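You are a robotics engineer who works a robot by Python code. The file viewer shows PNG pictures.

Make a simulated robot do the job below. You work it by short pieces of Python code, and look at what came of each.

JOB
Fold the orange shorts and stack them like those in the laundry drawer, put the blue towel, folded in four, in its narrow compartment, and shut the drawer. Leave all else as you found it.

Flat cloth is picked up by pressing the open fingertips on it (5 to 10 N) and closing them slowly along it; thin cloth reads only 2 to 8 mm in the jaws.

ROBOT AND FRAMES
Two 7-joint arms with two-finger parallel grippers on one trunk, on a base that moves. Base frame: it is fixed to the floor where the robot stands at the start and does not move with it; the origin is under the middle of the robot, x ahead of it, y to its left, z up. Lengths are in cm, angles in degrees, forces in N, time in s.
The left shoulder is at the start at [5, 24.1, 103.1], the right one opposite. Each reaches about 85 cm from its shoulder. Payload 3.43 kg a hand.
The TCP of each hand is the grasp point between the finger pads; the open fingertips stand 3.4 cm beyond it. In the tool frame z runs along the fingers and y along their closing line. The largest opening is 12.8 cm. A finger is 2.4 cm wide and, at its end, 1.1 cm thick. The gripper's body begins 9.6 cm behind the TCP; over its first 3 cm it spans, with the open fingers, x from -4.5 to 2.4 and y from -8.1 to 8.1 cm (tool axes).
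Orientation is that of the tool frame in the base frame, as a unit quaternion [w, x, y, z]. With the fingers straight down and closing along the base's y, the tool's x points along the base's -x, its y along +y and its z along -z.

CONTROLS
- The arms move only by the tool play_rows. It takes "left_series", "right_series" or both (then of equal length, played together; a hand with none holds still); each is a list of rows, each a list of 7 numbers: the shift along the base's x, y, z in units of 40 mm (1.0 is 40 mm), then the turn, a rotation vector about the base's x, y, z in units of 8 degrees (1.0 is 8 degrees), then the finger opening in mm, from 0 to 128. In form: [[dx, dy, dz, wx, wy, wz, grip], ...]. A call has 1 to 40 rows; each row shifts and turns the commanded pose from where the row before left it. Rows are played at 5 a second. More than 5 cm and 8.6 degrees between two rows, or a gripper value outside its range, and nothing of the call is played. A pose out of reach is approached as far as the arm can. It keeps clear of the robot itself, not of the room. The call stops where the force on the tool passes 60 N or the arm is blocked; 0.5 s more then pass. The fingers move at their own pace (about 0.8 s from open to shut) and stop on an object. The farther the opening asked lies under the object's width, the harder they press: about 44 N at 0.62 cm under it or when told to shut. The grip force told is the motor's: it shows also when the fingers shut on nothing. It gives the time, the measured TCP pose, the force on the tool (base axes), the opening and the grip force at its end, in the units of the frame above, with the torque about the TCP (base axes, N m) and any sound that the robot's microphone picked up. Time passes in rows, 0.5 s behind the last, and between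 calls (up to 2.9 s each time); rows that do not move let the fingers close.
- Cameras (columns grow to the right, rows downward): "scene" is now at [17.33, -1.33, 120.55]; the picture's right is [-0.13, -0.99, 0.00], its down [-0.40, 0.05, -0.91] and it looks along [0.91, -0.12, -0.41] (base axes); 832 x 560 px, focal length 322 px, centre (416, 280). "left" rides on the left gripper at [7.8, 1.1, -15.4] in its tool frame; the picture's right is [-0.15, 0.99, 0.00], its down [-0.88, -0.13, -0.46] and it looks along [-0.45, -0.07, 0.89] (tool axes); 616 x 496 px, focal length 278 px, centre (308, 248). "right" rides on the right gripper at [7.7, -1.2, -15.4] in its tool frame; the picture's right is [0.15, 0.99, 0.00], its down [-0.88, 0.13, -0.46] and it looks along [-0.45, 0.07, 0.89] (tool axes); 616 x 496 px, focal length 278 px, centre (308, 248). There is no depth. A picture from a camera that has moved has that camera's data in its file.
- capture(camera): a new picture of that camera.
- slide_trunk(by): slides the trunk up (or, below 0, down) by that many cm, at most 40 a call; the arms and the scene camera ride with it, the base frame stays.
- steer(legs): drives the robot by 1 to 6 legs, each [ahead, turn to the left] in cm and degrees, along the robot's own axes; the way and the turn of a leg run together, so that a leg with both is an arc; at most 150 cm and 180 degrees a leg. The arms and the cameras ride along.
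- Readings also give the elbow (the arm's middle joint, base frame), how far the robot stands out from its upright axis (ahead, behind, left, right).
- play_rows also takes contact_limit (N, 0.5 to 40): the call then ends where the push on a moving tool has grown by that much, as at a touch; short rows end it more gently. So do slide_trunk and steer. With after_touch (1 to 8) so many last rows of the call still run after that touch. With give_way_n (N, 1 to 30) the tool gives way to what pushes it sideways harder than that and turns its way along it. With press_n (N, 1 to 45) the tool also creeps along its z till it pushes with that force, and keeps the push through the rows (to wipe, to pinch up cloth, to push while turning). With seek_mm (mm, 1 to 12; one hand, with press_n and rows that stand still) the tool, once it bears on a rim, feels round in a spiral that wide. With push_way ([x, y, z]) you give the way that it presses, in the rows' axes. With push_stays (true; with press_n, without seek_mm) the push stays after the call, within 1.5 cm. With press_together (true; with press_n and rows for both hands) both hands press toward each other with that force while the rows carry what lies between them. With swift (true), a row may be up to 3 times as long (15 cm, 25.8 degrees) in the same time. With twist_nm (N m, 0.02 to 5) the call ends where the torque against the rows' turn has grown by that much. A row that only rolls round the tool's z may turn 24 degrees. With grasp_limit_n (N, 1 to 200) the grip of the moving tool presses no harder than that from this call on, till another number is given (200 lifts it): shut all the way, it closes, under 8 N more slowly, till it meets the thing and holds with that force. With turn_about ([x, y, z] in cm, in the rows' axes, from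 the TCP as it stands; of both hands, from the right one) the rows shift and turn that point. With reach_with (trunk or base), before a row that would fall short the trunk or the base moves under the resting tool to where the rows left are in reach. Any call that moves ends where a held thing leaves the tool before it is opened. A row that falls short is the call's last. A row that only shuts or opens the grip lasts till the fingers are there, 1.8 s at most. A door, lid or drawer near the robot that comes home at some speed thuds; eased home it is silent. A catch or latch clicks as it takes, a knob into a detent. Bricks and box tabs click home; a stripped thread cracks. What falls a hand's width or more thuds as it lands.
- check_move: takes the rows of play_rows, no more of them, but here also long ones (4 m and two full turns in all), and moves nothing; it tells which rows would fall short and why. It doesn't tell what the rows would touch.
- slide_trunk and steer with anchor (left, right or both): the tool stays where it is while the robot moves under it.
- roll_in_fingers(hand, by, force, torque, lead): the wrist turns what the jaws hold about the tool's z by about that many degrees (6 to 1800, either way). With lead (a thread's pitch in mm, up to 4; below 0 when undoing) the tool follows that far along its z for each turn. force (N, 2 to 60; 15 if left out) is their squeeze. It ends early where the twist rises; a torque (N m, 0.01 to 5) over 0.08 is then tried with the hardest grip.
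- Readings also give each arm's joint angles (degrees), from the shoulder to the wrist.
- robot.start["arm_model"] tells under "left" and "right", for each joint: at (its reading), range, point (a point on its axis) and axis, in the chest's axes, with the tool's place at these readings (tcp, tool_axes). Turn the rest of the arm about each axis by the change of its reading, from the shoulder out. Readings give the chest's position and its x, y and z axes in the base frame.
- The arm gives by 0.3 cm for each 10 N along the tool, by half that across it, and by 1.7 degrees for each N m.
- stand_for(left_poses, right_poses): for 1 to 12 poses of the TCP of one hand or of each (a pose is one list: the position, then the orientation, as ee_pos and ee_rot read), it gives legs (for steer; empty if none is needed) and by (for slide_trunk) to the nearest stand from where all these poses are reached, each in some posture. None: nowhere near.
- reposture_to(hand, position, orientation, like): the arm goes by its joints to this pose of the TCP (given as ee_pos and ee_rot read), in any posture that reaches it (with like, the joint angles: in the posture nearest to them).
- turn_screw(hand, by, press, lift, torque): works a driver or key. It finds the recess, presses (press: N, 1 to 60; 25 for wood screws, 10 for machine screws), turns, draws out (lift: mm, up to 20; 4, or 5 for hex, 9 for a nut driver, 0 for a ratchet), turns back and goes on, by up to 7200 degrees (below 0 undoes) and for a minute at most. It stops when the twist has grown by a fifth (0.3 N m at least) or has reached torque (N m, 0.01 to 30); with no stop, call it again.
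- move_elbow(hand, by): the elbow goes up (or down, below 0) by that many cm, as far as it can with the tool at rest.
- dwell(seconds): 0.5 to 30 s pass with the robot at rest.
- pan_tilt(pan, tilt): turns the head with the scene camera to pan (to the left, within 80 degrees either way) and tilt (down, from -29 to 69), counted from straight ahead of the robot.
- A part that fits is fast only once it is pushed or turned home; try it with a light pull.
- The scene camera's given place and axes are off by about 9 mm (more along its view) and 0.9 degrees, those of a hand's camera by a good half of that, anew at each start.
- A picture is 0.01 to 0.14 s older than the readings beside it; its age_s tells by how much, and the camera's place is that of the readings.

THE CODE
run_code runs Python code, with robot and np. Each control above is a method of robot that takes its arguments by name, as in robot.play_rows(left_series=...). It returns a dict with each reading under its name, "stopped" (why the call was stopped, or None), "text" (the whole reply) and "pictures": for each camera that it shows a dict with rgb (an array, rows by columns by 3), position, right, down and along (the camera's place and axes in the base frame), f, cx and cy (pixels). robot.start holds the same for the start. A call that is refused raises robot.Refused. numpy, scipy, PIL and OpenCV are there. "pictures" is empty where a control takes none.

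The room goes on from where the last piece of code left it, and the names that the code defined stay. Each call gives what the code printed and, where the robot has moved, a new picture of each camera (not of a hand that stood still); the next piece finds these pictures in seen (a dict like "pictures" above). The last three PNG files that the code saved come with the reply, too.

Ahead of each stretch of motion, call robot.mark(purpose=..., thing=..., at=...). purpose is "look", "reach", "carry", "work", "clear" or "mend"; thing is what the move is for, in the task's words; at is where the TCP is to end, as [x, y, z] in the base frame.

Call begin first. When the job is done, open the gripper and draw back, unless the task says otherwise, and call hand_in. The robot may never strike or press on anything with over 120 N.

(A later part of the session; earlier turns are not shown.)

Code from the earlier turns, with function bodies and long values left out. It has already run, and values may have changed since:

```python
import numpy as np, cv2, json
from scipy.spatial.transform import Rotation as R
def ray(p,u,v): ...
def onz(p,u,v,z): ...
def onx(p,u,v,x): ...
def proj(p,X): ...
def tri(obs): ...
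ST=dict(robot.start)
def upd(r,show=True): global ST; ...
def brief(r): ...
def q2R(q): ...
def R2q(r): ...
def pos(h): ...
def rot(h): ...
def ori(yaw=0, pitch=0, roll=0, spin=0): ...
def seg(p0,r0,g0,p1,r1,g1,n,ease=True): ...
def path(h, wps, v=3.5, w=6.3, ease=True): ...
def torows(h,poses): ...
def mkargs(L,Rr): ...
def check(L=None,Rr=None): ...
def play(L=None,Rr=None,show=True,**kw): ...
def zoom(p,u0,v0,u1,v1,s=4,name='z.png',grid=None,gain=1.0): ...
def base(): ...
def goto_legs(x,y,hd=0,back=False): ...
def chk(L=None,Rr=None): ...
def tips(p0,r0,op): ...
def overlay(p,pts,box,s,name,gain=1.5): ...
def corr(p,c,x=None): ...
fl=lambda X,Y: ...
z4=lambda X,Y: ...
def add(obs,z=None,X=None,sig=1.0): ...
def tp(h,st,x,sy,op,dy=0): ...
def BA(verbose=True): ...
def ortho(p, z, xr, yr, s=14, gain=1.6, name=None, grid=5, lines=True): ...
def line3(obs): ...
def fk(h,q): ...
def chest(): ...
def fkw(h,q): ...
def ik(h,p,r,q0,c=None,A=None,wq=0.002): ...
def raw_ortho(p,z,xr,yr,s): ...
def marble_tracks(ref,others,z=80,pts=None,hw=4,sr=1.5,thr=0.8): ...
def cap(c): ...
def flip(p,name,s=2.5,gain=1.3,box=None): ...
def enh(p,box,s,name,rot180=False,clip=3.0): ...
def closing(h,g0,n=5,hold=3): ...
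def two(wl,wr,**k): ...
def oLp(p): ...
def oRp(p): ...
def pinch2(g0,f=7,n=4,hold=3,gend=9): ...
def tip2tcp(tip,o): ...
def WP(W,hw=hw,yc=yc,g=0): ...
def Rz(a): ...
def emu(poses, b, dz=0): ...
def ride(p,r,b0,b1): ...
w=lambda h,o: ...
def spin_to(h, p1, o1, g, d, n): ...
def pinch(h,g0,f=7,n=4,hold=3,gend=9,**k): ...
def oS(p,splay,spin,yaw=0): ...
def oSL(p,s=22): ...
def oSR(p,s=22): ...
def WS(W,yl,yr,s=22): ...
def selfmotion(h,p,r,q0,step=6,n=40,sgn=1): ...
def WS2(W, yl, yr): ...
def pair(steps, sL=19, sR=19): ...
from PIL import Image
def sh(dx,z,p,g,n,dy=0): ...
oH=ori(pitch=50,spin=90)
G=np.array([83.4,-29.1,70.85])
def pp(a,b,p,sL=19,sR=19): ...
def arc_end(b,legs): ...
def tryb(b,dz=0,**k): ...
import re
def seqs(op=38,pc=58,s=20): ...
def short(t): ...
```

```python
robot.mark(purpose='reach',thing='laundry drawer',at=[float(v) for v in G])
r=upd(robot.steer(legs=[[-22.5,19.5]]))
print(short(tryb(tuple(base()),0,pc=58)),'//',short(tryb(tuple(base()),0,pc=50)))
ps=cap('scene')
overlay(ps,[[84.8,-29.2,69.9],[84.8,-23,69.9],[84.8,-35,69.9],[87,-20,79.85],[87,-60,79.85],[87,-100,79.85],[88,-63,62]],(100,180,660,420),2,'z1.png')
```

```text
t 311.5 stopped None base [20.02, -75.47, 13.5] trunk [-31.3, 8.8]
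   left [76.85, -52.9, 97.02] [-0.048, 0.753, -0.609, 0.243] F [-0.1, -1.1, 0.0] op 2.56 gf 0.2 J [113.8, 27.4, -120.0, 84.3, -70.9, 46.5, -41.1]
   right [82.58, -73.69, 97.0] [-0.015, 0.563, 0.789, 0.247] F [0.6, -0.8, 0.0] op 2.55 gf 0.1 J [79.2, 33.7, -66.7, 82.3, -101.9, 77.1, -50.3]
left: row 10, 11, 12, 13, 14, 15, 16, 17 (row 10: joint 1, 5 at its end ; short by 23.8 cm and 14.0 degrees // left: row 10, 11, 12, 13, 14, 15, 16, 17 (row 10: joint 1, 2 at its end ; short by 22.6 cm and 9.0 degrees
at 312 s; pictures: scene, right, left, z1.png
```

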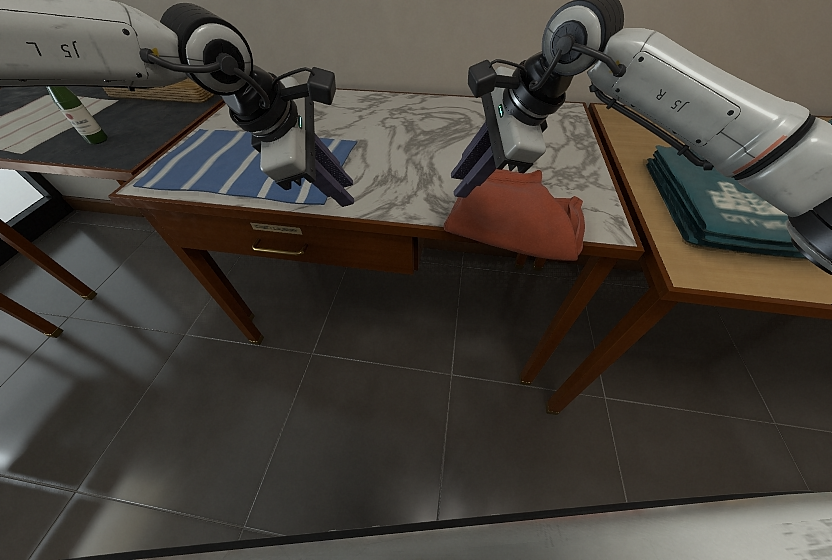

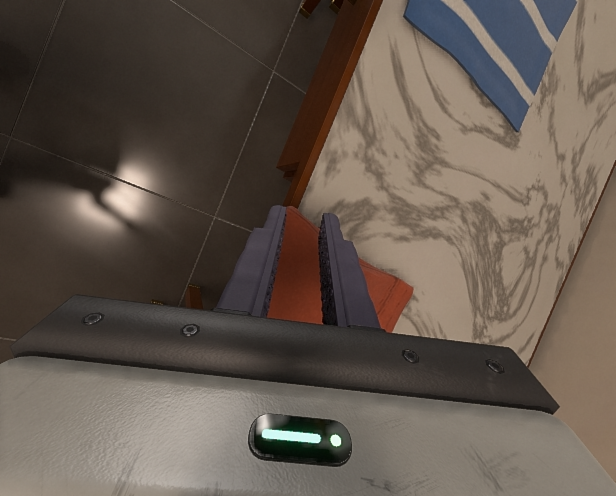

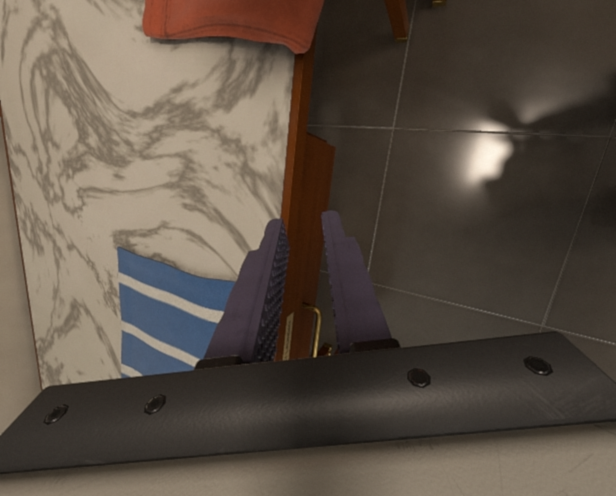

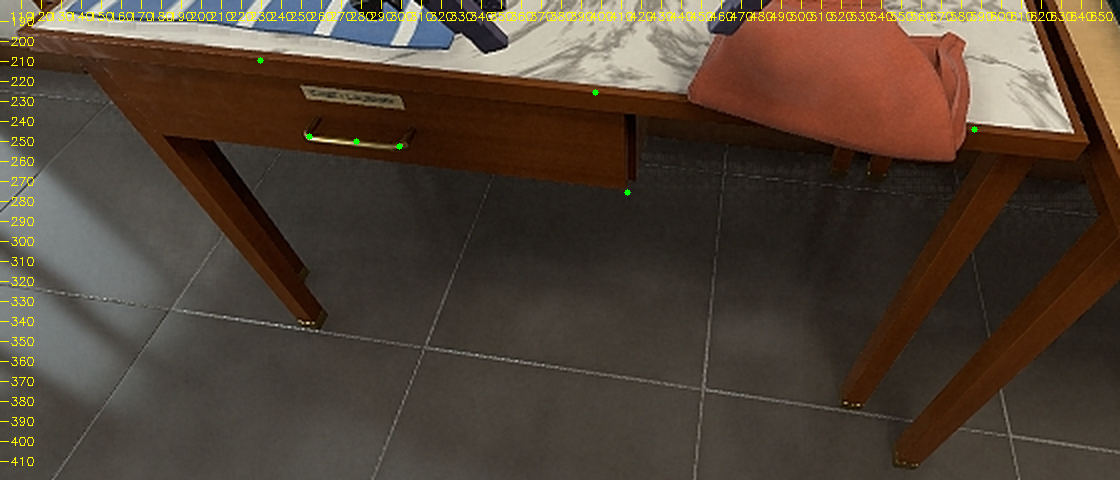

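```python
def var(gy,spl,op,ret,pc=52,s=20):
    o=oSL(50,spl);g=np.array([84.8,gy,69.9])-o.apply([0,0,1.7]);ap=o.apply([0,0,-6]);E=g-[op,0,0]
    Ls=[(g+ap+[0,-5,6],o,34),(g+ap,o,34),(g,o,34),(g-[op/2,0,0],o,0),(E,o,0),(E+o.apply([0,0,-2.8]),o,34)]
    Ls+=[(E+np.array(d),oo,40) for d,oo in ret]
    _,Cs=seqs(pc=pc,s=s)
    L=Ls+[c[0] for c in Cs];Rr=[(pos('right')+[0,-15,0],rot('right'),20)]*len(Ls)+[c[1] for c in Cs]
    return short(chk(L,Rr))
rets={'a':[((-1.5,0,8),Rz(-15)*oH),((3,-1,14),Rz(-30)*oSL(42,0)),((19,-16,17),Rz(-20)*oSL(42,5))],
      'b':[((-1.5,0,8),oSL(35,10)),((3,0,14),oSL(20,20)),((22,-10,17),oSL(20,20)),((30,-35,17),oSL(30,20))],
      'c':[((-1.5,0,8),oSL(40,15)),((3,0,14),oSL(35,25)),((25,-3,17),oSL(25,25)),((30,-35,17),oSL(30,22))],
      'd':[((-1.5,0,8),oSL(30,0)),((3,0,14),oSL(10,10)),((20,-15,17),oSL(10,20)),((30,-35,17),oSL(25,20))]}
for gy,spl in [(-29.1,0),(-26.5,0),(-29.1,10)]:
    for op in (36,38):
        for k,v in rets.items(): print(gy,spl,op,k,var(gy,spl,op,v))
```

```text
-29.1 0 36 a left: row 10, 11, 12, 13, 14, 15, 16, 17 (row 10: joint 1, 2 at its end ; short by 23.0 cm and 11.0 degrees
-29.1 0 36 b OK
-29.1 0 36 c OK
-29.1 0 36 d OK
-29.1 0 38 a left: row 10, 11, 12, 13, 14, 15, 16, 17 (row 10: joint 1, 2 at its end ; short by 22.7 cm and 10.0 degrees
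-29.1 0 38 b OK
-29.1 0 38 c OK
-29.1 0 38 d OK
-26.5 0 36 a OK
-26.5 0 36 b OK
-26.5 0 36 c OK
-26.5 0 36 d OK
-26.5 0 38 a left: row 10, 11, 12, 13, 14, 15, 16, 17 (row 10: joint 1, 2, 5 at its end ; short by 22.9 cm and 9.0 degrees
-26.5 0 38 b OK
-26.5 0 38 c OK
-26.5 0 38 d OK
-29.1 10 36 a left: row 10, 11, 12, 13, 14, 15, 16, 17 (row 10: joint 1, 2 at its end ; short by 23.1 cm and 11.0 degrees
-29.1 10 36 b OK
-29.1 10 36 c OK
-29.1 10 36 d OK
-29.1 10 38 a left: row 10, 11, 12, 13, 14, 15, 16, 17 (row 10: joint 1, 2 at its end ; short by 22.7 cm and 10.0 degrees
-29.1 10 38 b OK
-29.1 10 38 c OK
-29.1 10 38 d OK
at 312 s; pictures: scene
```

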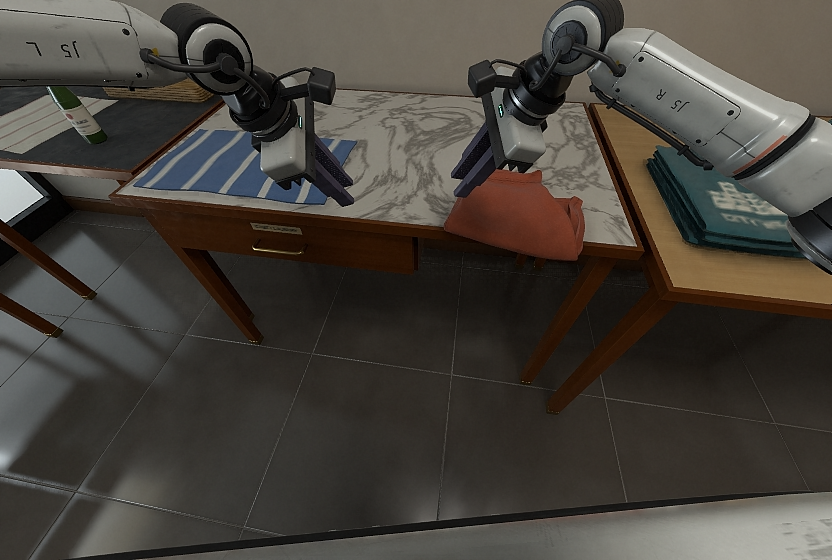

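```python
ap=oH.apply([0,0,-5])
cR=pp((80.0,-77.5,84.8),(79.0,-92.0,84.8),52,20,20)[1]
wl=[(G+ap+[-2,-6,9],ori(pitch=44,spin=90),34,7),(G+ap,oH,34,4)]
wr=[(cR[0],cR[1],70,11)]
L,Rr=two(wl,wr,ease=False);t=chk(L,Rr);print(t)
if t.startswith('every'):
    robot.mark(purpose='reach',thing='laundry drawer',at=[float(v) for v in G])
    play(L,Rr)
    ps=cap('scene'); pl=cap('left'); pr=cap('right')
    overlay(pl,[[84.8,y,69.9] for y in (-23,-26,-29.2,-32,-35)],(150,80,460,360),3,'z1.png')
```

```text
every row is in reach
t 314.4 stopped None base [19.97, -75.48, 13.5] trunk [-31.3, 8.8]
   left [79.45, -29.12, 74.06] [-0.3, 0.641, -0.64, 0.297] F [0.4, -1.0, 2.4] op 3.31 gf 0.1 J [73.2, 42.3, -111.9, 64.5, -144.5, 9.7, -26.5]
   right [76.37, -92.94, 86.79] [0.207, 0.597, 0.659, 0.409] F [-0.5, -0.1, -1.0] op 7.05 gf 0.0 J [32.0, 74.6, -55.7, 126.1, -163.6, 45.6, -8.2]
   extra: ["left joints allow a turn about the tool's z of: [170.0, -310.0]", "right joints allow a turn about the tool's z of: [270.0, -160.0]"]
at 314 s; pictures: scene, right, left, z1.png
```

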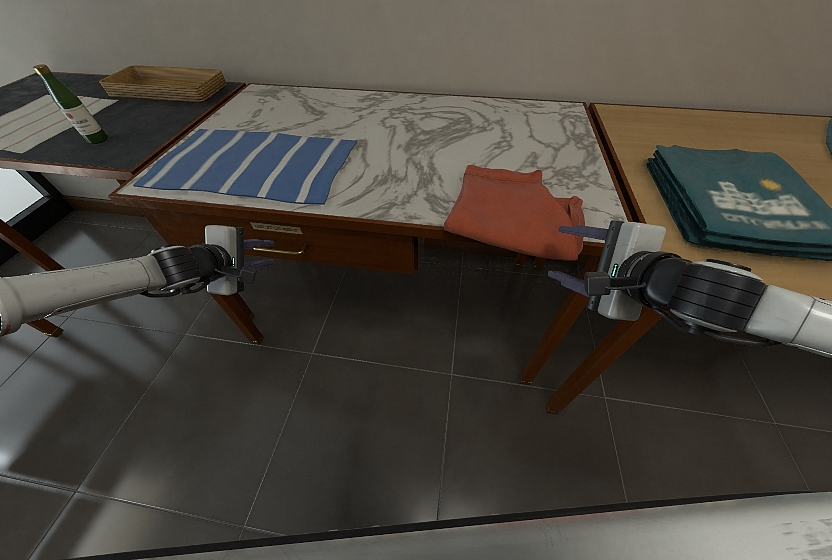

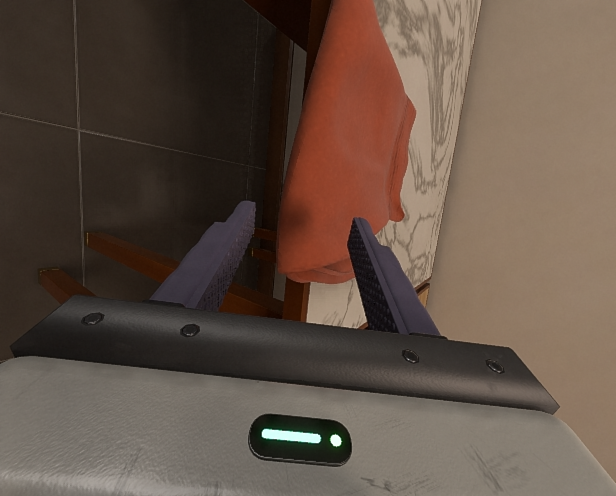

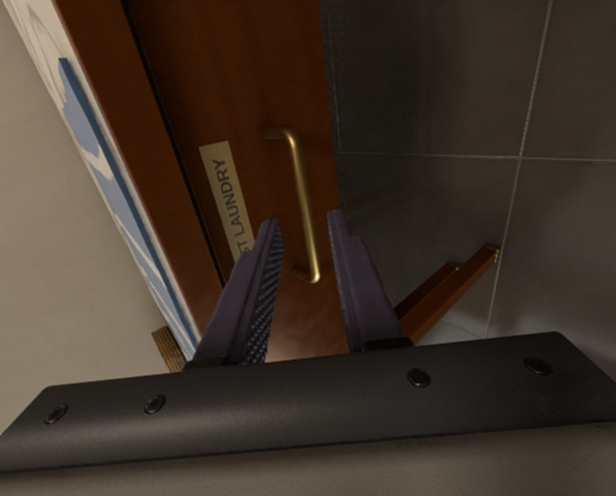

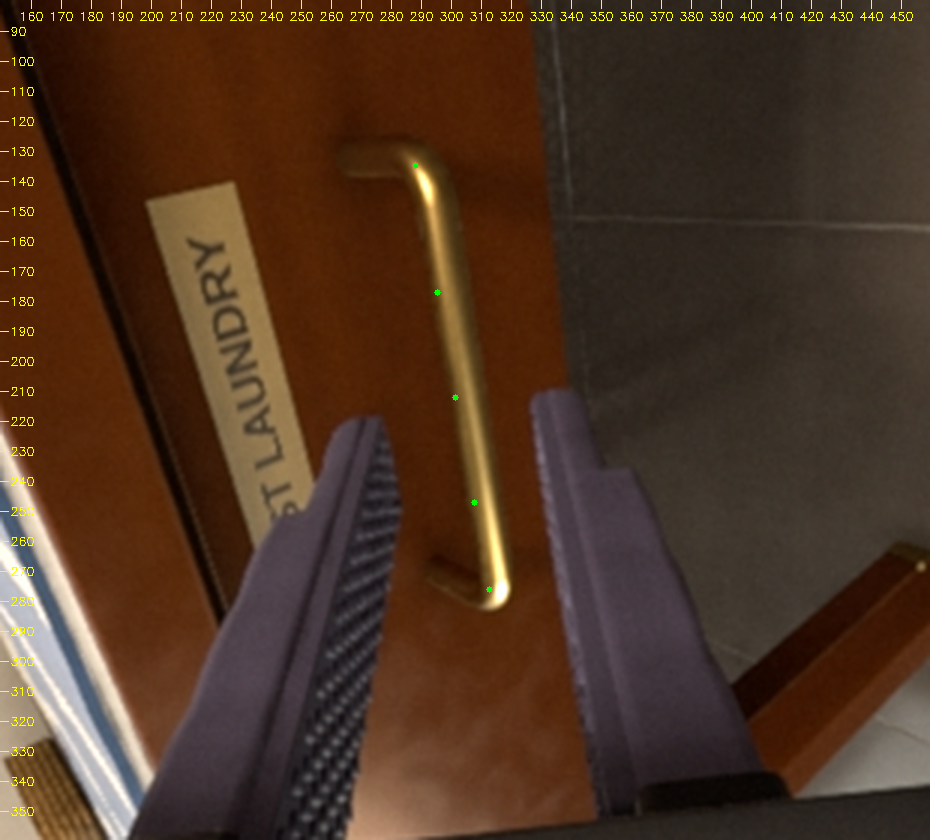

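```python
G2=G+[-0.25,0,-0.15]
robot.mark(purpose='reach',thing='laundry drawer',at=[float(v) for v in G2])
L=path('left',[(G2,oH,34,3),(G2,oH,0,1)]);r=play(L,None)
if r['left_opening']>0.6:
    robot.mark(purpose='work',thing='laundry drawer',at=[float(v) for v in G2-[38,0,0]])
    L=path('left',[(pos('left')-[29,0,0],oH,0,14)]);t=chk(L,None);print(t)
    if t.startswith('every'):
        r=play(L,None,give_way_n=10)
        if not r['stopped']:
            L=path('left',[(pos('left')-[9,0,0],None,0,6)],ease=False);t=chk(L,None);print(t)
            if t.startswith('every'): r=play(L,None,give_way_n=10,contact_limit=22)
```

```text
t 316.4 stopped None base [19.97, -75.48, 13.5] trunk [-31.3, 8.8]
   left [83.25, -29.1, 70.86] [0.299, -0.638, 0.643, -0.301] F [2.2, -1.4, 0.7] op 0.96 gf 44.4 J [73.4, 27.5, -128.3, 42.3, -133.1, -3.5, -22.4]
   right [76.36, -92.96, 86.77] [0.207, 0.597, 0.659, 0.409] F [0.0, 0.0, -1.2] op 7.05 gf 0.1 J [32.1, 74.5, -55.8, 126.1, -163.6, 45.7, -8.2]
   extra: ["left joints allow a turn about the tool's z of: [180.0, -220.0]"]
every row is in reach
t 319.6 stopped None base [19.97, -75.48, 13.5] trunk [-31.3, 8.8]
   left [54.72, -29.0, 70.88] [0.307, -0.639, 0.641, -0.297] F [9.4, 1.2, 2.9] op 0.96 gf 43.9 J [-17.3, 63.9, -20.2, 106.5, -165.1, 18.1, -47.4]
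   right [76.4, -92.94, 86.74] [0.207, 0.597, 0.659, 0.409] F [-0.5, -0.7, -1.6] op 7.05 gf 0.0 J [32.1, 74.6, -55.8, 126.1, -163.6, 45.6, -8.2]
   extra: ["left joints allow a turn about the tool's z of: [120.0, -230.0]"]
every row is in reach
t 323.6 stopped None base [19.97, -75.48, 13.5] trunk [-31.3, 8.8]
   left [45.73, -28.98, 70.88] [0.307, -0.638, 0.641, -0.297] F [10.7, 0.4, 0.8] op 0.96 gf 43.9 J [-49.6, 58.4, 5.7, 113.7, -165.2, 10.6, -55.2]
   right [76.4, -92.93, 86.74] [0.207, 0.597, 0.659, 0.409] F [-0.4, -0.6, -1.8] op 7.05 gf 0.1 J [32.1, 74.5, -55.8, 126.1, -163.6, 45.6, -8.2]
   extra: ["left joints allow a turn about the tool's z of: [110.0, -270.0]"]
at 324 s; pictures: scene, left
```

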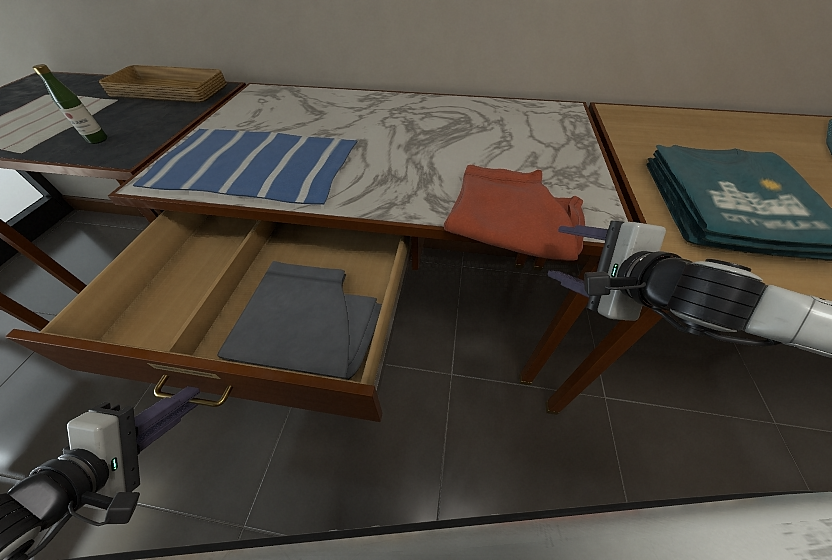

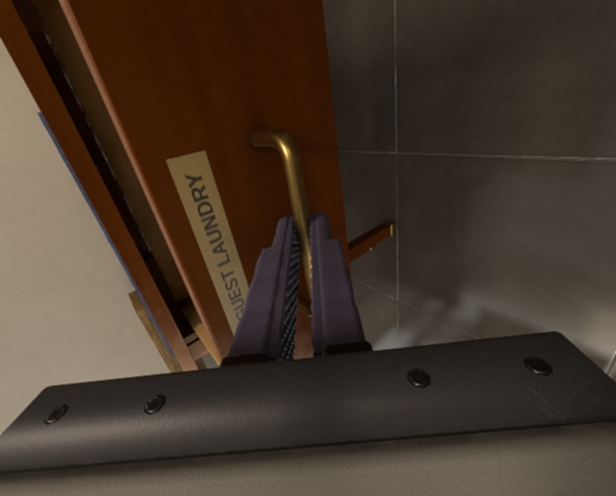

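```python
ps=cap('scene');pr=cap('right');pS_open=ps
ortho(ps,66.5,(48,92),(-66,-18),s=16,gain=2.0,name='om.png')
zoom(ps,430,155,600,270,6,name='z1.png',grid=20,gain=1.6)
zoom(pr,230,0,450,320,3,name='z2.png',grid=20,gain=1.6)
print(ST['left_elbow'],ST['right_elbow'],ST['stands out'])
E=pos('left');o=rot('left')
for k,v in rets.items():
  for pc,s in ((52,20),(48,20),(52,24)):
    Ls=[(E+o.apply([0,0,-2.8]),o,34)]+[(E+np.array(d),oo,40) for d,oo in v]
    _,Cs=seqs(pc=pc,s=s)
    print(k,pc,s,short(chk(Ls+[c[0] for c in Cs],[(pos('right'),rot('right'),70)]*len(Ls)+[c[1] for c in Cs])))
```

```text
[2.3, -27.9, 102.3] [43.3, -125.2, 106.4] [56.0, 28.0, 58.0, 60.0]
a 52 20 left: row 5, 6, 7, 8, 9, 10, 11, 12 (row 5: joint 1, 2 at its end ; short by 22.7 cm and 10.0 degrees
a 48 20 left: row 5, 6, 7, 8, 9, 10, 11, 12 (row 5: joint 1, 2 at its end ; short by 22.7 cm and 9.0 degrees
a 52 24 left: row 5, 6, 7, 8, 9, 10, 11, 12 (row 5: joint 1, 2 at its end ; short by 22.4 cm and 11.0 degrees
b 52 20 OK
b 48 20 OK
b 52 24 OK
c 52 20 OK
c 48 20 OK
c 52 24 OK
d 52 20 OK
d 48 20 OK
d 52 24 OK
at 324 s; pictures: scene, om.png, z1.png, z2.png
```

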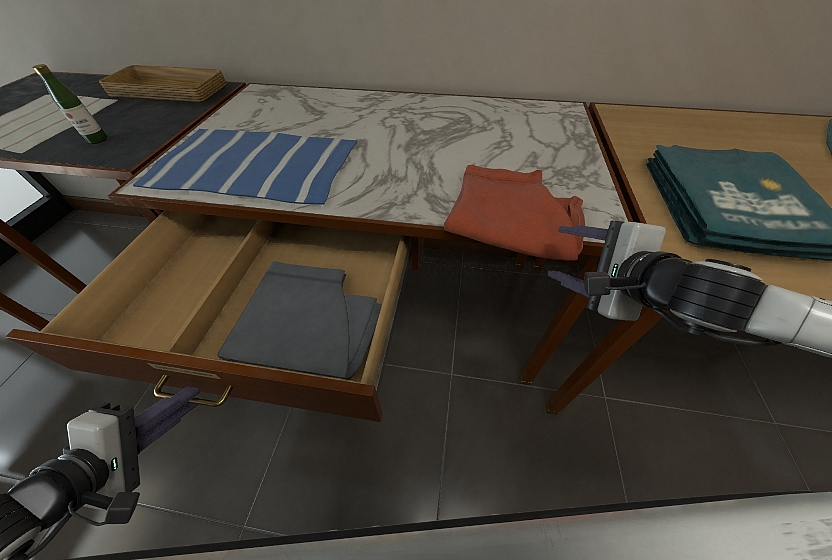

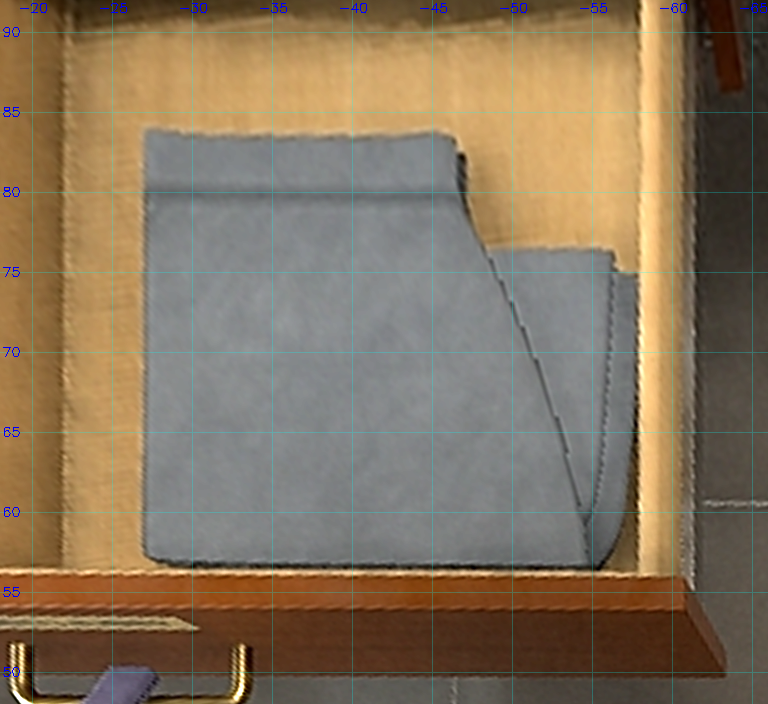

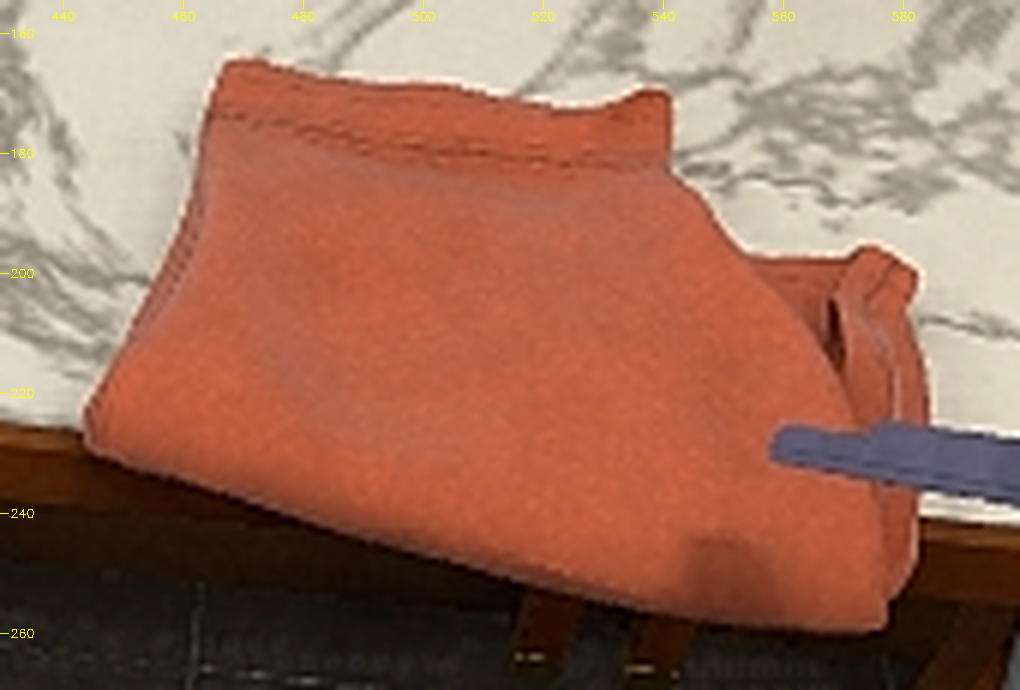

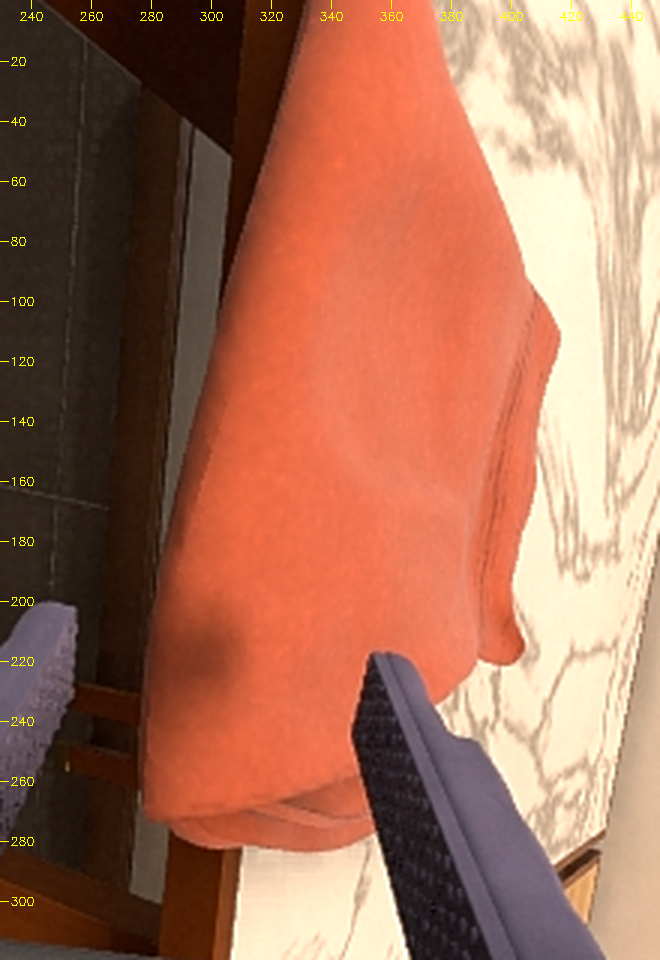

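```python
def ismask(p):
    a=p['rgb'].astype(float);return (a[...,0]>75)&(a[...,0]>1.6*a[...,1])&(a[...,2]>0.17*a[...,0])
def profile(ps_list,y,xr=(78,100),zr=(73,90),s=30):
    xs=np.arange(*xr,1/s);zs=np.arange(zr[1],zr[0],-1/s);X,Z=np.meshgrid(xs,zs);ims=[]
    for p in ps_list:
        uv=proj(p,np.stack([X,np.full_like(X,y),Z],-1)).astype(np.float32)
        ims.append(cv2.remap(p['rgb'],uv[...,0],uv[...,1],cv2.INTER_CUBIC))
    out=[]
    for im in ims:
        im=np.ascontiguousarray(np.clip(im*1.7,0,255).astype(np.uint8))
        for x in range(xr[0],xr[1],2):
            c=int((x-xr[0])*s);cv2.line(im,(c,0),(c,im.shape[0]),(0,200,200),1);cv2.putText(im,str(x),(c+2,12),0,0.45,(0,255,0),1)
        for z in range(zr[0]+1,zr[1],2):
            c=int((zr[1]-z)*s);cv2.line(im,(0,c),(im.shape[1],c),(0,200,200),1);cv2.putText(im,str(z),(2,c-2),0,0.45,(0,255,0),1)
        out.append(im)
    return np.hstack(out)
Image.fromarray(np.vstack([profile([ps,pr],-77.5),profile([ps,pr],-92.5)])).save('z1.png')
```

```text
at 324 s; pictures: z1.png
```

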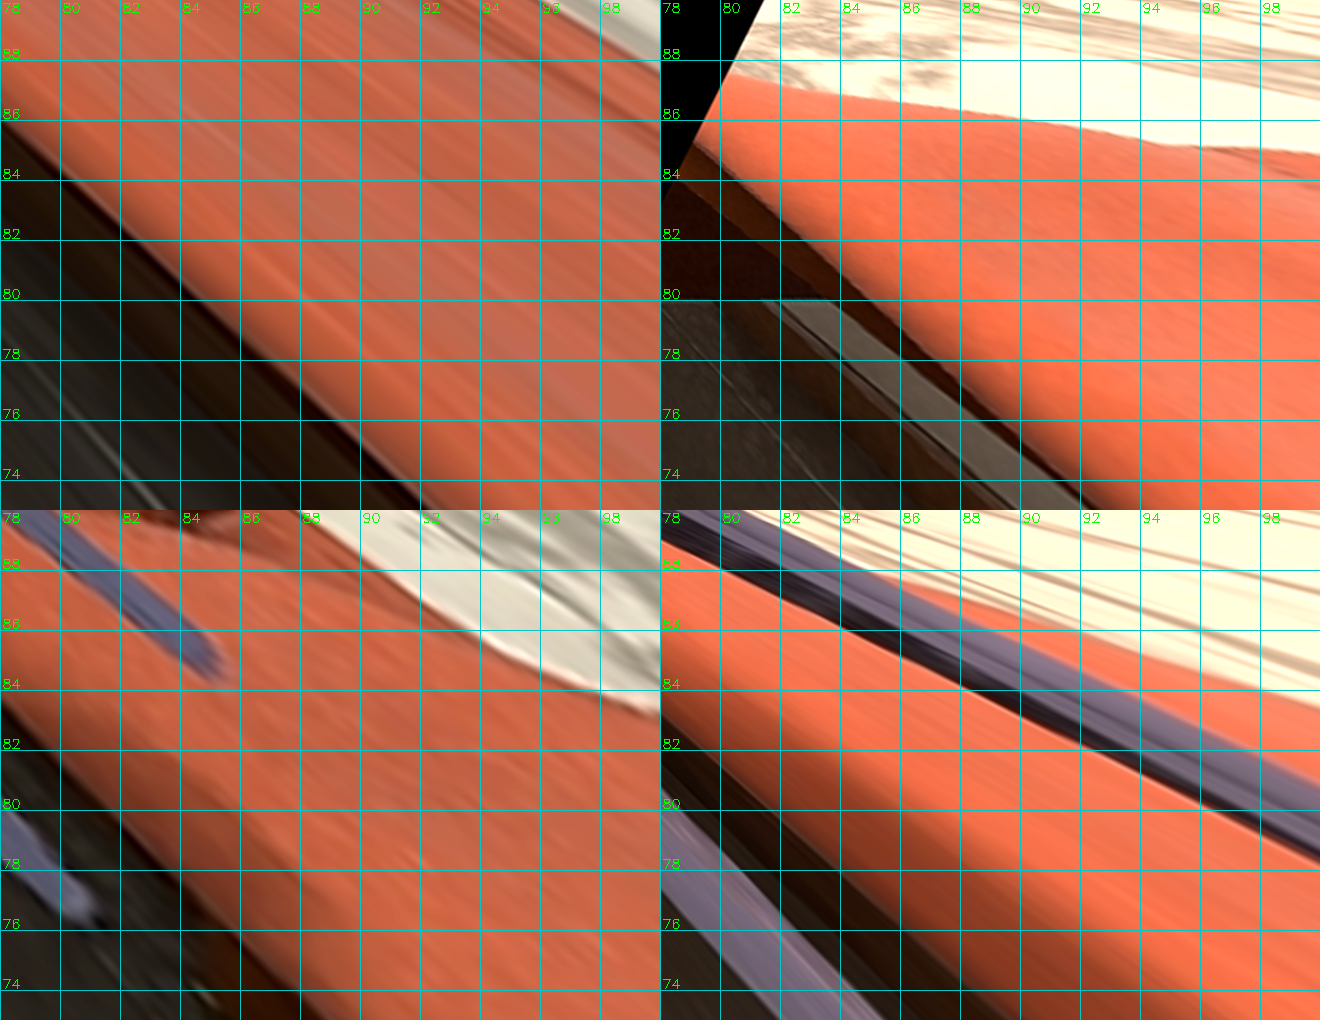

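```python
E=pos('left');o=rot('left')
TL=np.array([86.9,-77.5,81.3]);TR=np.array([85.7,-92.5,80.5]);PC=52
dd=np.array([np.sin(np.radians(PC)),0,-np.cos(np.radians(PC))])
cl,cr=pp(TL-6*dd,TR-6*dd,PC,20,20)
wl=[(E,o,34,1),(E+o.apply([0,0,-2.8]),o,34,2),(E+[-1.5,0,8],oSL(35,10),34,3),(E+[3,0,14],oSL(20,20),40,3),(E+[20,-12,17],oSL(22,20),55,6),(E+[29,-35,17.5],oSL(34,20),70,7),(cl[0],cl[1],76,5)]
L=path('left',wl,ease=False)
Rr=[(pos('right'),rot('right'),70)]*(len(L)-3)+path('right',[(cr[0],cr[1],76,3)])
_,Cs=seqs(pc=PC,s=20)
t=chk(L,Rr);print(len(L),t)
print(short(chk(L+[c[0] for c in Cs[1:]],Rr+[c[1] for c in Cs[1:]])))
if t.startswith('every'):
    robot.mark(purpose='clear',thing='laundry drawer',at=[float(v) for v in L[8][0]])
    robot.mark(purpose='reach',thing='orange shorts',at=[float(v) for v in cl[0]])
    play(L,Rr)
    ps=cap('scene'); pl=cap('left'); pr=cap('right')
```

```text
27 left hand would fall short: row 19, 20, 21, 22, 23, 24, 25, 26, 27 (row 19: joint 1, 2 at its end (1 is at the shoulder); short by 0.5 cm and 0.0 degrees; another posture of the arm reaches the last pose; with reach_with the robot looks for a place from which the rows are in reach)
left: row 19, 20, 21, 22, 23, 24, 25, 26, 27, 28, 29, 30, 31, 32, 33, 34 (row 19: joint 1, 2 at its end ; short by 0.5 cm and 0.0 degrees
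at 324 s; pictures: scene
```

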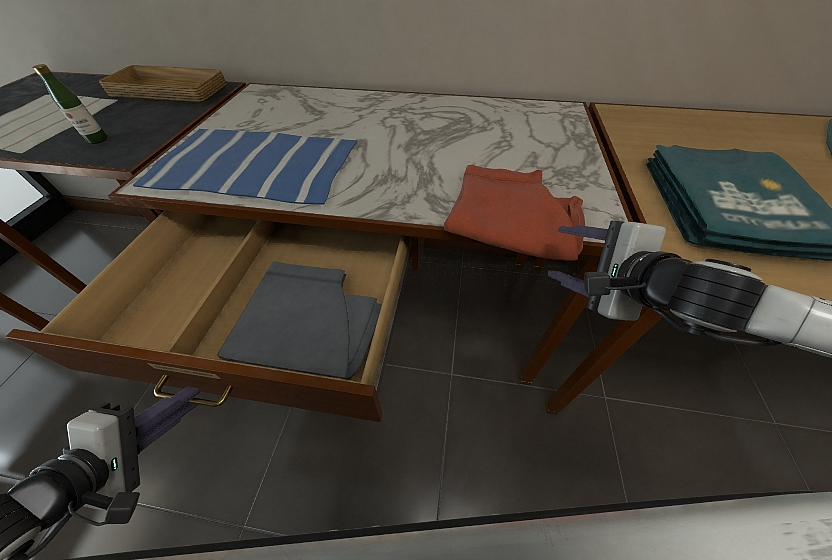

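```python
def mk(mid):
    wl=[(E,o,34,1),(E+o.apply([0,0,-2.8]),o,34,2)]+[(E+np.array(d),oo,g) for d,oo,g in mid]+[(cl[0],cl[1],76)]
    L=path('left',wl,ease=False,v=4.2,w=7.5)
    Rr=[(pos('right'),rot('right'),70)]*(len(L)-3)+path('right',[(cr[0],cr[1],76,3)])
    return L,Rr
mids={'b':[((-1.5,0,8),oSL(35,10),34),((3,0,14),oSL(20,20),40),((22,-10,17),oSL(20,20),55),((30,-35,17),oSL(30,20),70)],
 'c':[((-1.5,0,8),oSL(40,15),34),((3,0,14),oSL(35,25),40),((25,-3,17),oSL(25,25),55),((30,-35,17),oSL(30,22),70)],
 'd':[((-1.5,0,8),oSL(30,0),34),((3,0,14),oSL(10,10),40),((20,-15,17),oSL(10,20),55),((30,-35,17),oSL(25,20),70)],
 'e':[((-1.5,0,8),oSL(35,5),34),((3,0,14),oSL(20,10),40),((26,-5,17),oSL(10,15),55),((30,-35,17),oSL(20,20),70)],
 'f':[((-1.5,0,8),oSL(35,5),34),((3,0,14),oSL(15,5),40),((18,-5,17),oSL(0,10),55),((28,-30,17),oSL(10,20),70)],
 'g':[((-1.5,0,8),oSL(40,0),34),((3,0,14),oSL(30,0),40),((26,-5,17),oSL(20,0),55),((30,-30,17),oSL(20,15),70)]}
for k,m in mids.items():
    L,Rr=mk(m);print(k,len(L),short(chk(L,Rr)),'//',short(chk(L+[c[0] for c in Cs[1:]],Rr+[c[1] for c in Cs[1:]])) if len(L)<=33 else '')
```

```text
b 26 left: row 19, 20, 21, 22, 23, 24, 25, 26 (row 19: joint 1, 2 at its end ; short by 2.6 cm and 1.0 degrees // left: row 19, 20, 21, 22, 23, 24, 25, 26, 27, 28, 29, 30, 31, 32, 33 (row 19: joint 1, 2 at its end ; short by 2.6 cm and 1.0 degrees
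c 26 left: row 19, 20, 21, 22, 23, 24, 25, 26 (row 19: joint 1, 2 at its end ; short by 3.1 cm and 0.0 degrees // left: row 19, 20, 21, 22, 23, 24, 25, 26, 27, 28, 29, 30, 31, 32, 33 (row 19: joint 1, 2 at its end ; short by 3.1 cm and 0.0 degrees
d 25 left: row 18, 19, 20, 21, 22, 23, 24, 25 (row 18: joint 1, 2 at its end ; short by 3.8 cm and 2.0 degrees // left: row 18, 19, 20, 21, 22, 23, 24, 25, 26, 27, 28, 29, 30, 31, 32 (row 18: joint 1, 2 at its end ; short by 3.8 cm and 2.0 degrees
e 28 left: row 15, 17, 18, 19, 20, 21, 22, 23, 25, 26, 27, 28 (row 15: joint 1, 2 at its end ; short by 0.7 cm and 0.0 degrees // left: row 15, 16, 17, 18, 19, 20, 21, 22, 23, 24, 25, 26, 27, 28, 29, 30, 31, 32, 33, 34, 35 (row 15: joint 1, 2 at its end ; short by 0.7 cm and 0.0 degrees
f 26 left: row 16, 17, 18, 19, 20, 22, 23, 24, 25, 26 (row 16: joint 1, 2 at its end ; short by 1.1 cm and 0.0 degrees // left: row 16, 17, 18, 19, 20, 21, 22, 23, 24, 25, 26, 27, 28, 29, 30, 31, 32, 33 (row 16: joint 1, 2 at its end ; short by 1.1 cm and 0.0 degrees
g 25 left: row 16, 17, 18, 19, 20, 21, 22, 23, 24, 25 (row 16: joint 1, 2 at its end ; short by 2.5 cm and 1.0 degrees // left: row 16, 17, 18, 19, 20, 21, 22, 23, 24, 25, 26, 27, 28, 29, 30, 31, 32 (row 16: joint 1, 2 at its end ; short by 2.5 cm and 1.0 degrees
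at 324 s; pictures: scene
```

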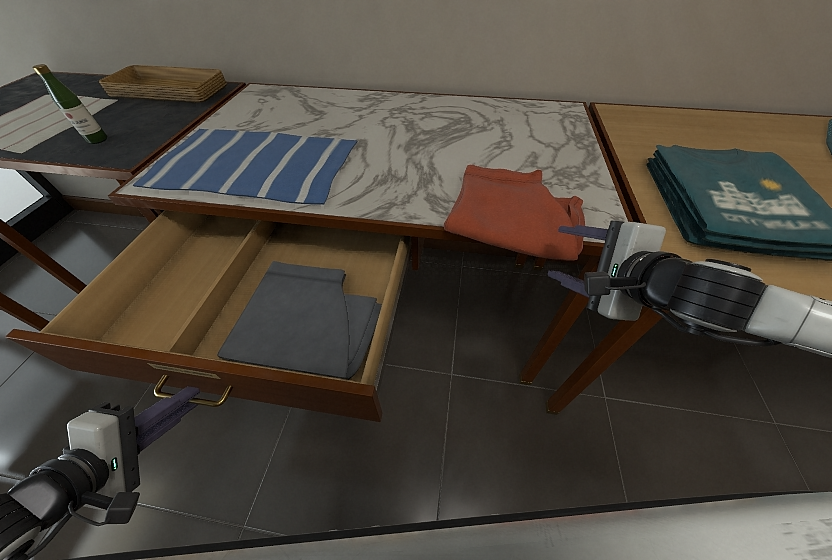

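```python
mids={'h':[((-1.5,0,8),oSL(52,0),34),((2,0,13),oSL(55,0),40),((28,-5,14),oSL(45,5),55),((30,-30,16),oSL(40,20),70)],
 'i':[((-1.5,0,8),oSL(55,0),34),((2,0,13),oSL(65,0),40),((28,-10,14),oSL(55,5),55),((30,-30,16),oSL(45,20),70)],
 'j':[((-1.5,0,8),oSL(48,0),34),((2,0,13),oSL(45,0),40),((22,-15,14),oSL(42,5),55),((30,-35,16),oSL(40,20),70)],
 'k':[((-1.5,0,8),oSL(48,0),34),((2,0,13),oSL(45,-5),40),((16,-8,13),oSL(40,-10),55),((28,-30,16),oSL(35,10),70)],
 'l':[((-1.5,0,8),oSL(48,5),34),((2,0,13),oSL(45,10),40),((30,-3,13),oSL(40,10),55),((31,-30,16),oSL(35,20),70)]}
for k,m in mids.items():
    L,Rr=mk(m);print(k,len(L),short(chk(L,Rr)),'//',short(chk(L+[c[0] for c in Cs[1:]],Rr+[c[1] for c in Cs[1:]])) if len(L)<=33 else '')
```

```text
h 25 OK // OK
i 24 OK // OK
j 23 OK // OK
k 23 OK // OK
l 26 OK // OK
at 324 s; pictures: scene
```

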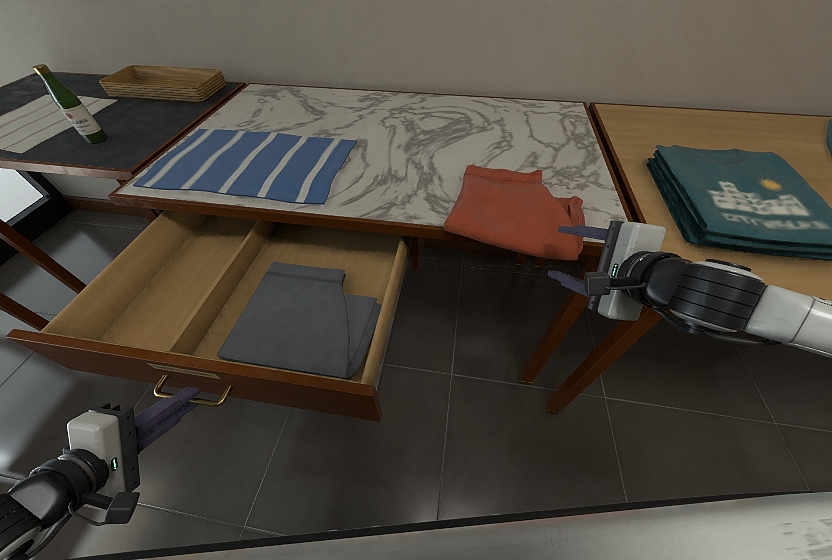

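```python
L,Rr=mk(mids['j'])
k=7
robot.mark(purpose='clear',thing='laundry drawer',at=[float(v) for v in L[k-1][0]])
r=play(L[:k],None)
t=chk(L[k:],Rr[k:]);print(t)
if t.startswith('every') and not r['stopped']:
    robot.mark(purpose='reach',thing='orange shorts',at=[float(v) for v in cl[0]])
    play(L[k:],Rr[k:])
    ps=cap('scene'); pl=cap('left'); pr=cap('right')
    print(short(chk([c[0] for c in Cs[1:]],[c[1] for c in Cs[1:]])))
```

```text
t 326.4 stopped None base [19.97, -75.48, 13.5] trunk [-31.3, 8.8]
   left [47.27, -29.11, 83.71] [-0.267, 0.657, -0.652, 0.268] F [-1.3, -0.2, 0.1] op 3.96 gf 0.1 J [-52.6, 54.2, 35.4, 132.3, -124.1, 44.2, -84.4]
   right [76.37, -92.94, 86.81] [0.207, 0.596, 0.659, 0.409] F [-1.2, -0.5, -1.0] op 7.05 gf 0.1 J [32.1, 74.6, -55.8, 126.1, -163.5, 45.7, -8.3]
   extra: ["left joints allow a turn about the tool's z of: [100.0, -250.0]"]
every row is in reach
t 330.8 stopped None base [19.97, -75.48, 13.5] trunk [-31.3, 8.8]
   left [79.66, -76.21, 86.98] [0.194, -0.536, 0.714, -0.407] F [-1.2, -0.5, 0.7] op 7.46 gf 0.1 J [42.0, -2.7, -50.8, 82.5, -161.7, 58.6, -62.6]
   right [78.43, -93.58, 85.97] [0.197, 0.603, 0.646, 0.424] F [-0.8, 0.6, -0.7] op 7.65 gf 0.0 J [31.6, 73.5, -55.4, 120.9, -163.5, 40.3, -7.7]
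   extra: ["left joints allow a turn about the tool's z of: [220.0, -240.0]", "right joints allow a turn about the tool's z of: [270.0, -160.0]"]
OK
at 331 s; pictures: scene, right, left
```

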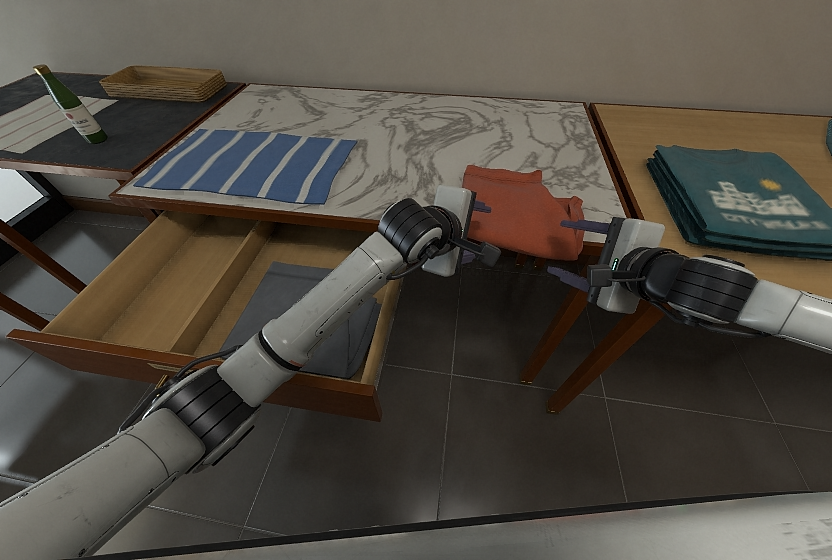

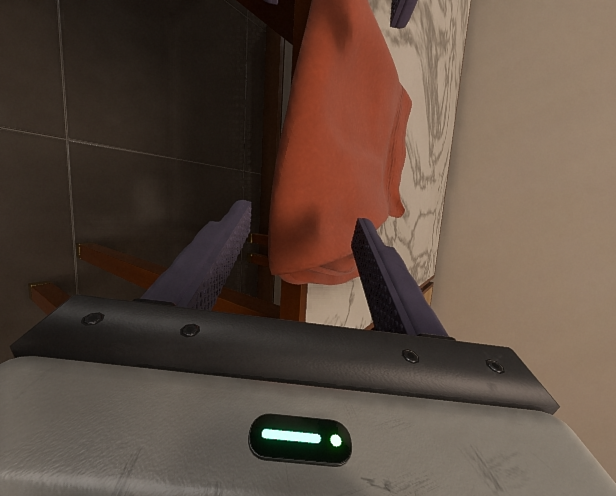

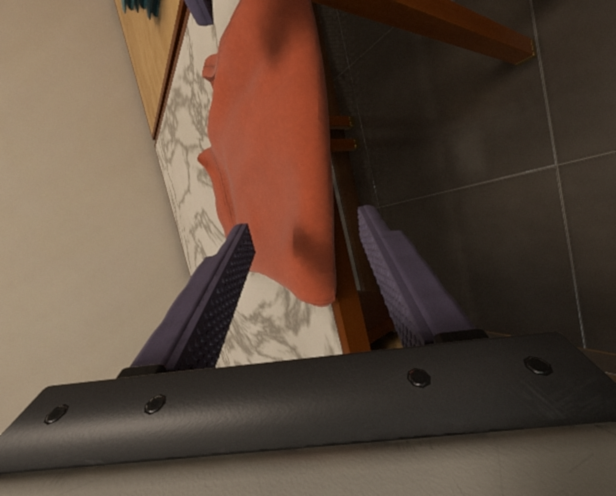

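```python
print(ST['left_elbow'],ST['right_elbow'])
L,Rr=pair([(TL-0.3*dd,TR-0.3*dd,PC,76,4),(TL,TR,PC,20,4)],20,20);t=chk(L,Rr);print(t)
if t.startswith('every'):
    robot.mark(purpose='reach',thing='orange shorts',at=[float(v) for v in L[-1][0]])
    r=play(L,Rr)
    r=play([(pos('left'),rot('left'),0)],[(pos('right'),rot('right'),0)])
```

```text
[40.8, -49.0, 92.1] [43.5, -124.9, 105.9]
every row is in reach
t 335.8 stopped None base [19.97, -75.48, 13.5] trunk [-31.3, 8.8]
   left [84.46, -76.22, 83.35] [0.195, -0.539, 0.712, -0.405] F [-0.4, -0.4, 0.4] op 2.12 gf 0.1 J [47.7, -6.1, -53.5, 63.8, -157.1, 46.2, -64.9]
   right [83.06, -93.51, 82.47] [0.199, 0.601, 0.645, 0.428] F [-1.3, -0.4, 0.8] op 1.93 gf 5.5 J [33.5, 65.6, -56.9, 107.5, -163.0, 34.4, -13.1]
   extra: ["left joints allow a turn about the tool's z of: [220.0, -250.0]", "right joints allow a turn about the tool's z of: [250.0, -160.0]"]
t 337.3 stopped None base [19.97, -75.48, 13.5] trunk [-31.3, 8.8]
   left [84.43, -76.27, 83.42] [0.197, -0.537, 0.713, -0.405] F [0.5, -1.3, 3.4] op 0.74 gf 29.2 J [47.8, -6.3, -53.7, 63.8, -157.5, 46.4, -64.8]
   right [83.16, -93.48, 82.8] [0.202, 0.597, 0.643, 0.435] F [0.9, 0.5, 5.1] op 1.14 gf 43.8 J [32.9, 65.6, -56.3, 107.6, -164.2, 33.8, -12.4]
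   extra: ["left joints allow a turn about the tool's z of: [220.0, -250.0]", "right joints allow a turn about the tool's z of: [250.0, -160.0]"]
at 337 s; pictures: scene, right, left
```

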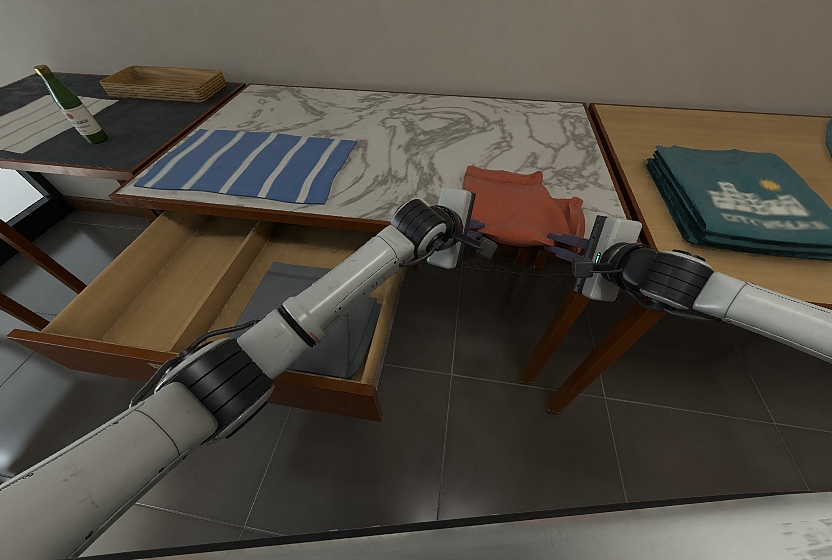

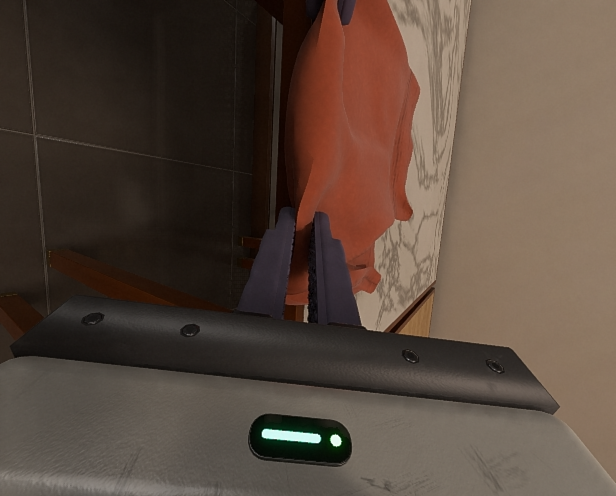

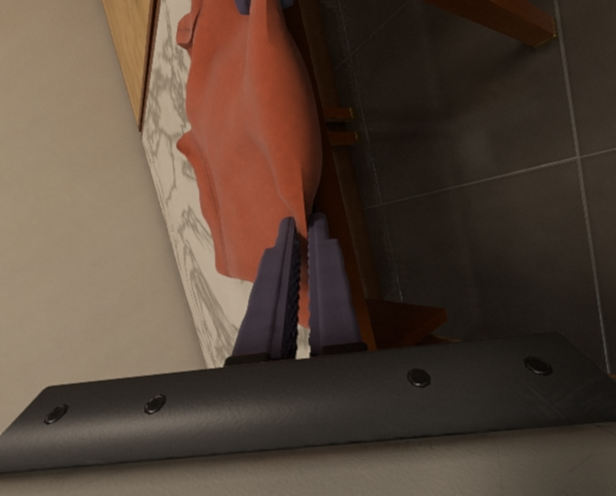

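```python
r=robot.capture(camera='left');print({k:v for k,v in r.items() if 'opening' in k or 'gripper' in k})
ps=cap('scene'); pl=cap('left'); pr=cap('right')
zoom(pl,180,0,400,350,3,name='z1.png',gain=1.9);zoom(pr,220,0,440,350,3,name='z2.png',gain=1.9)
Image.fromarray(np.hstack([np.array(Image.open('z1.png')),np.array(Image.open('z2.png'))])).save('z1.png')
zoom(ps,430,155,610,280,6,name='z2.png',gain=1.7)
```

```text
{}
at 337 s; pictures: z1.png, z2.png
```

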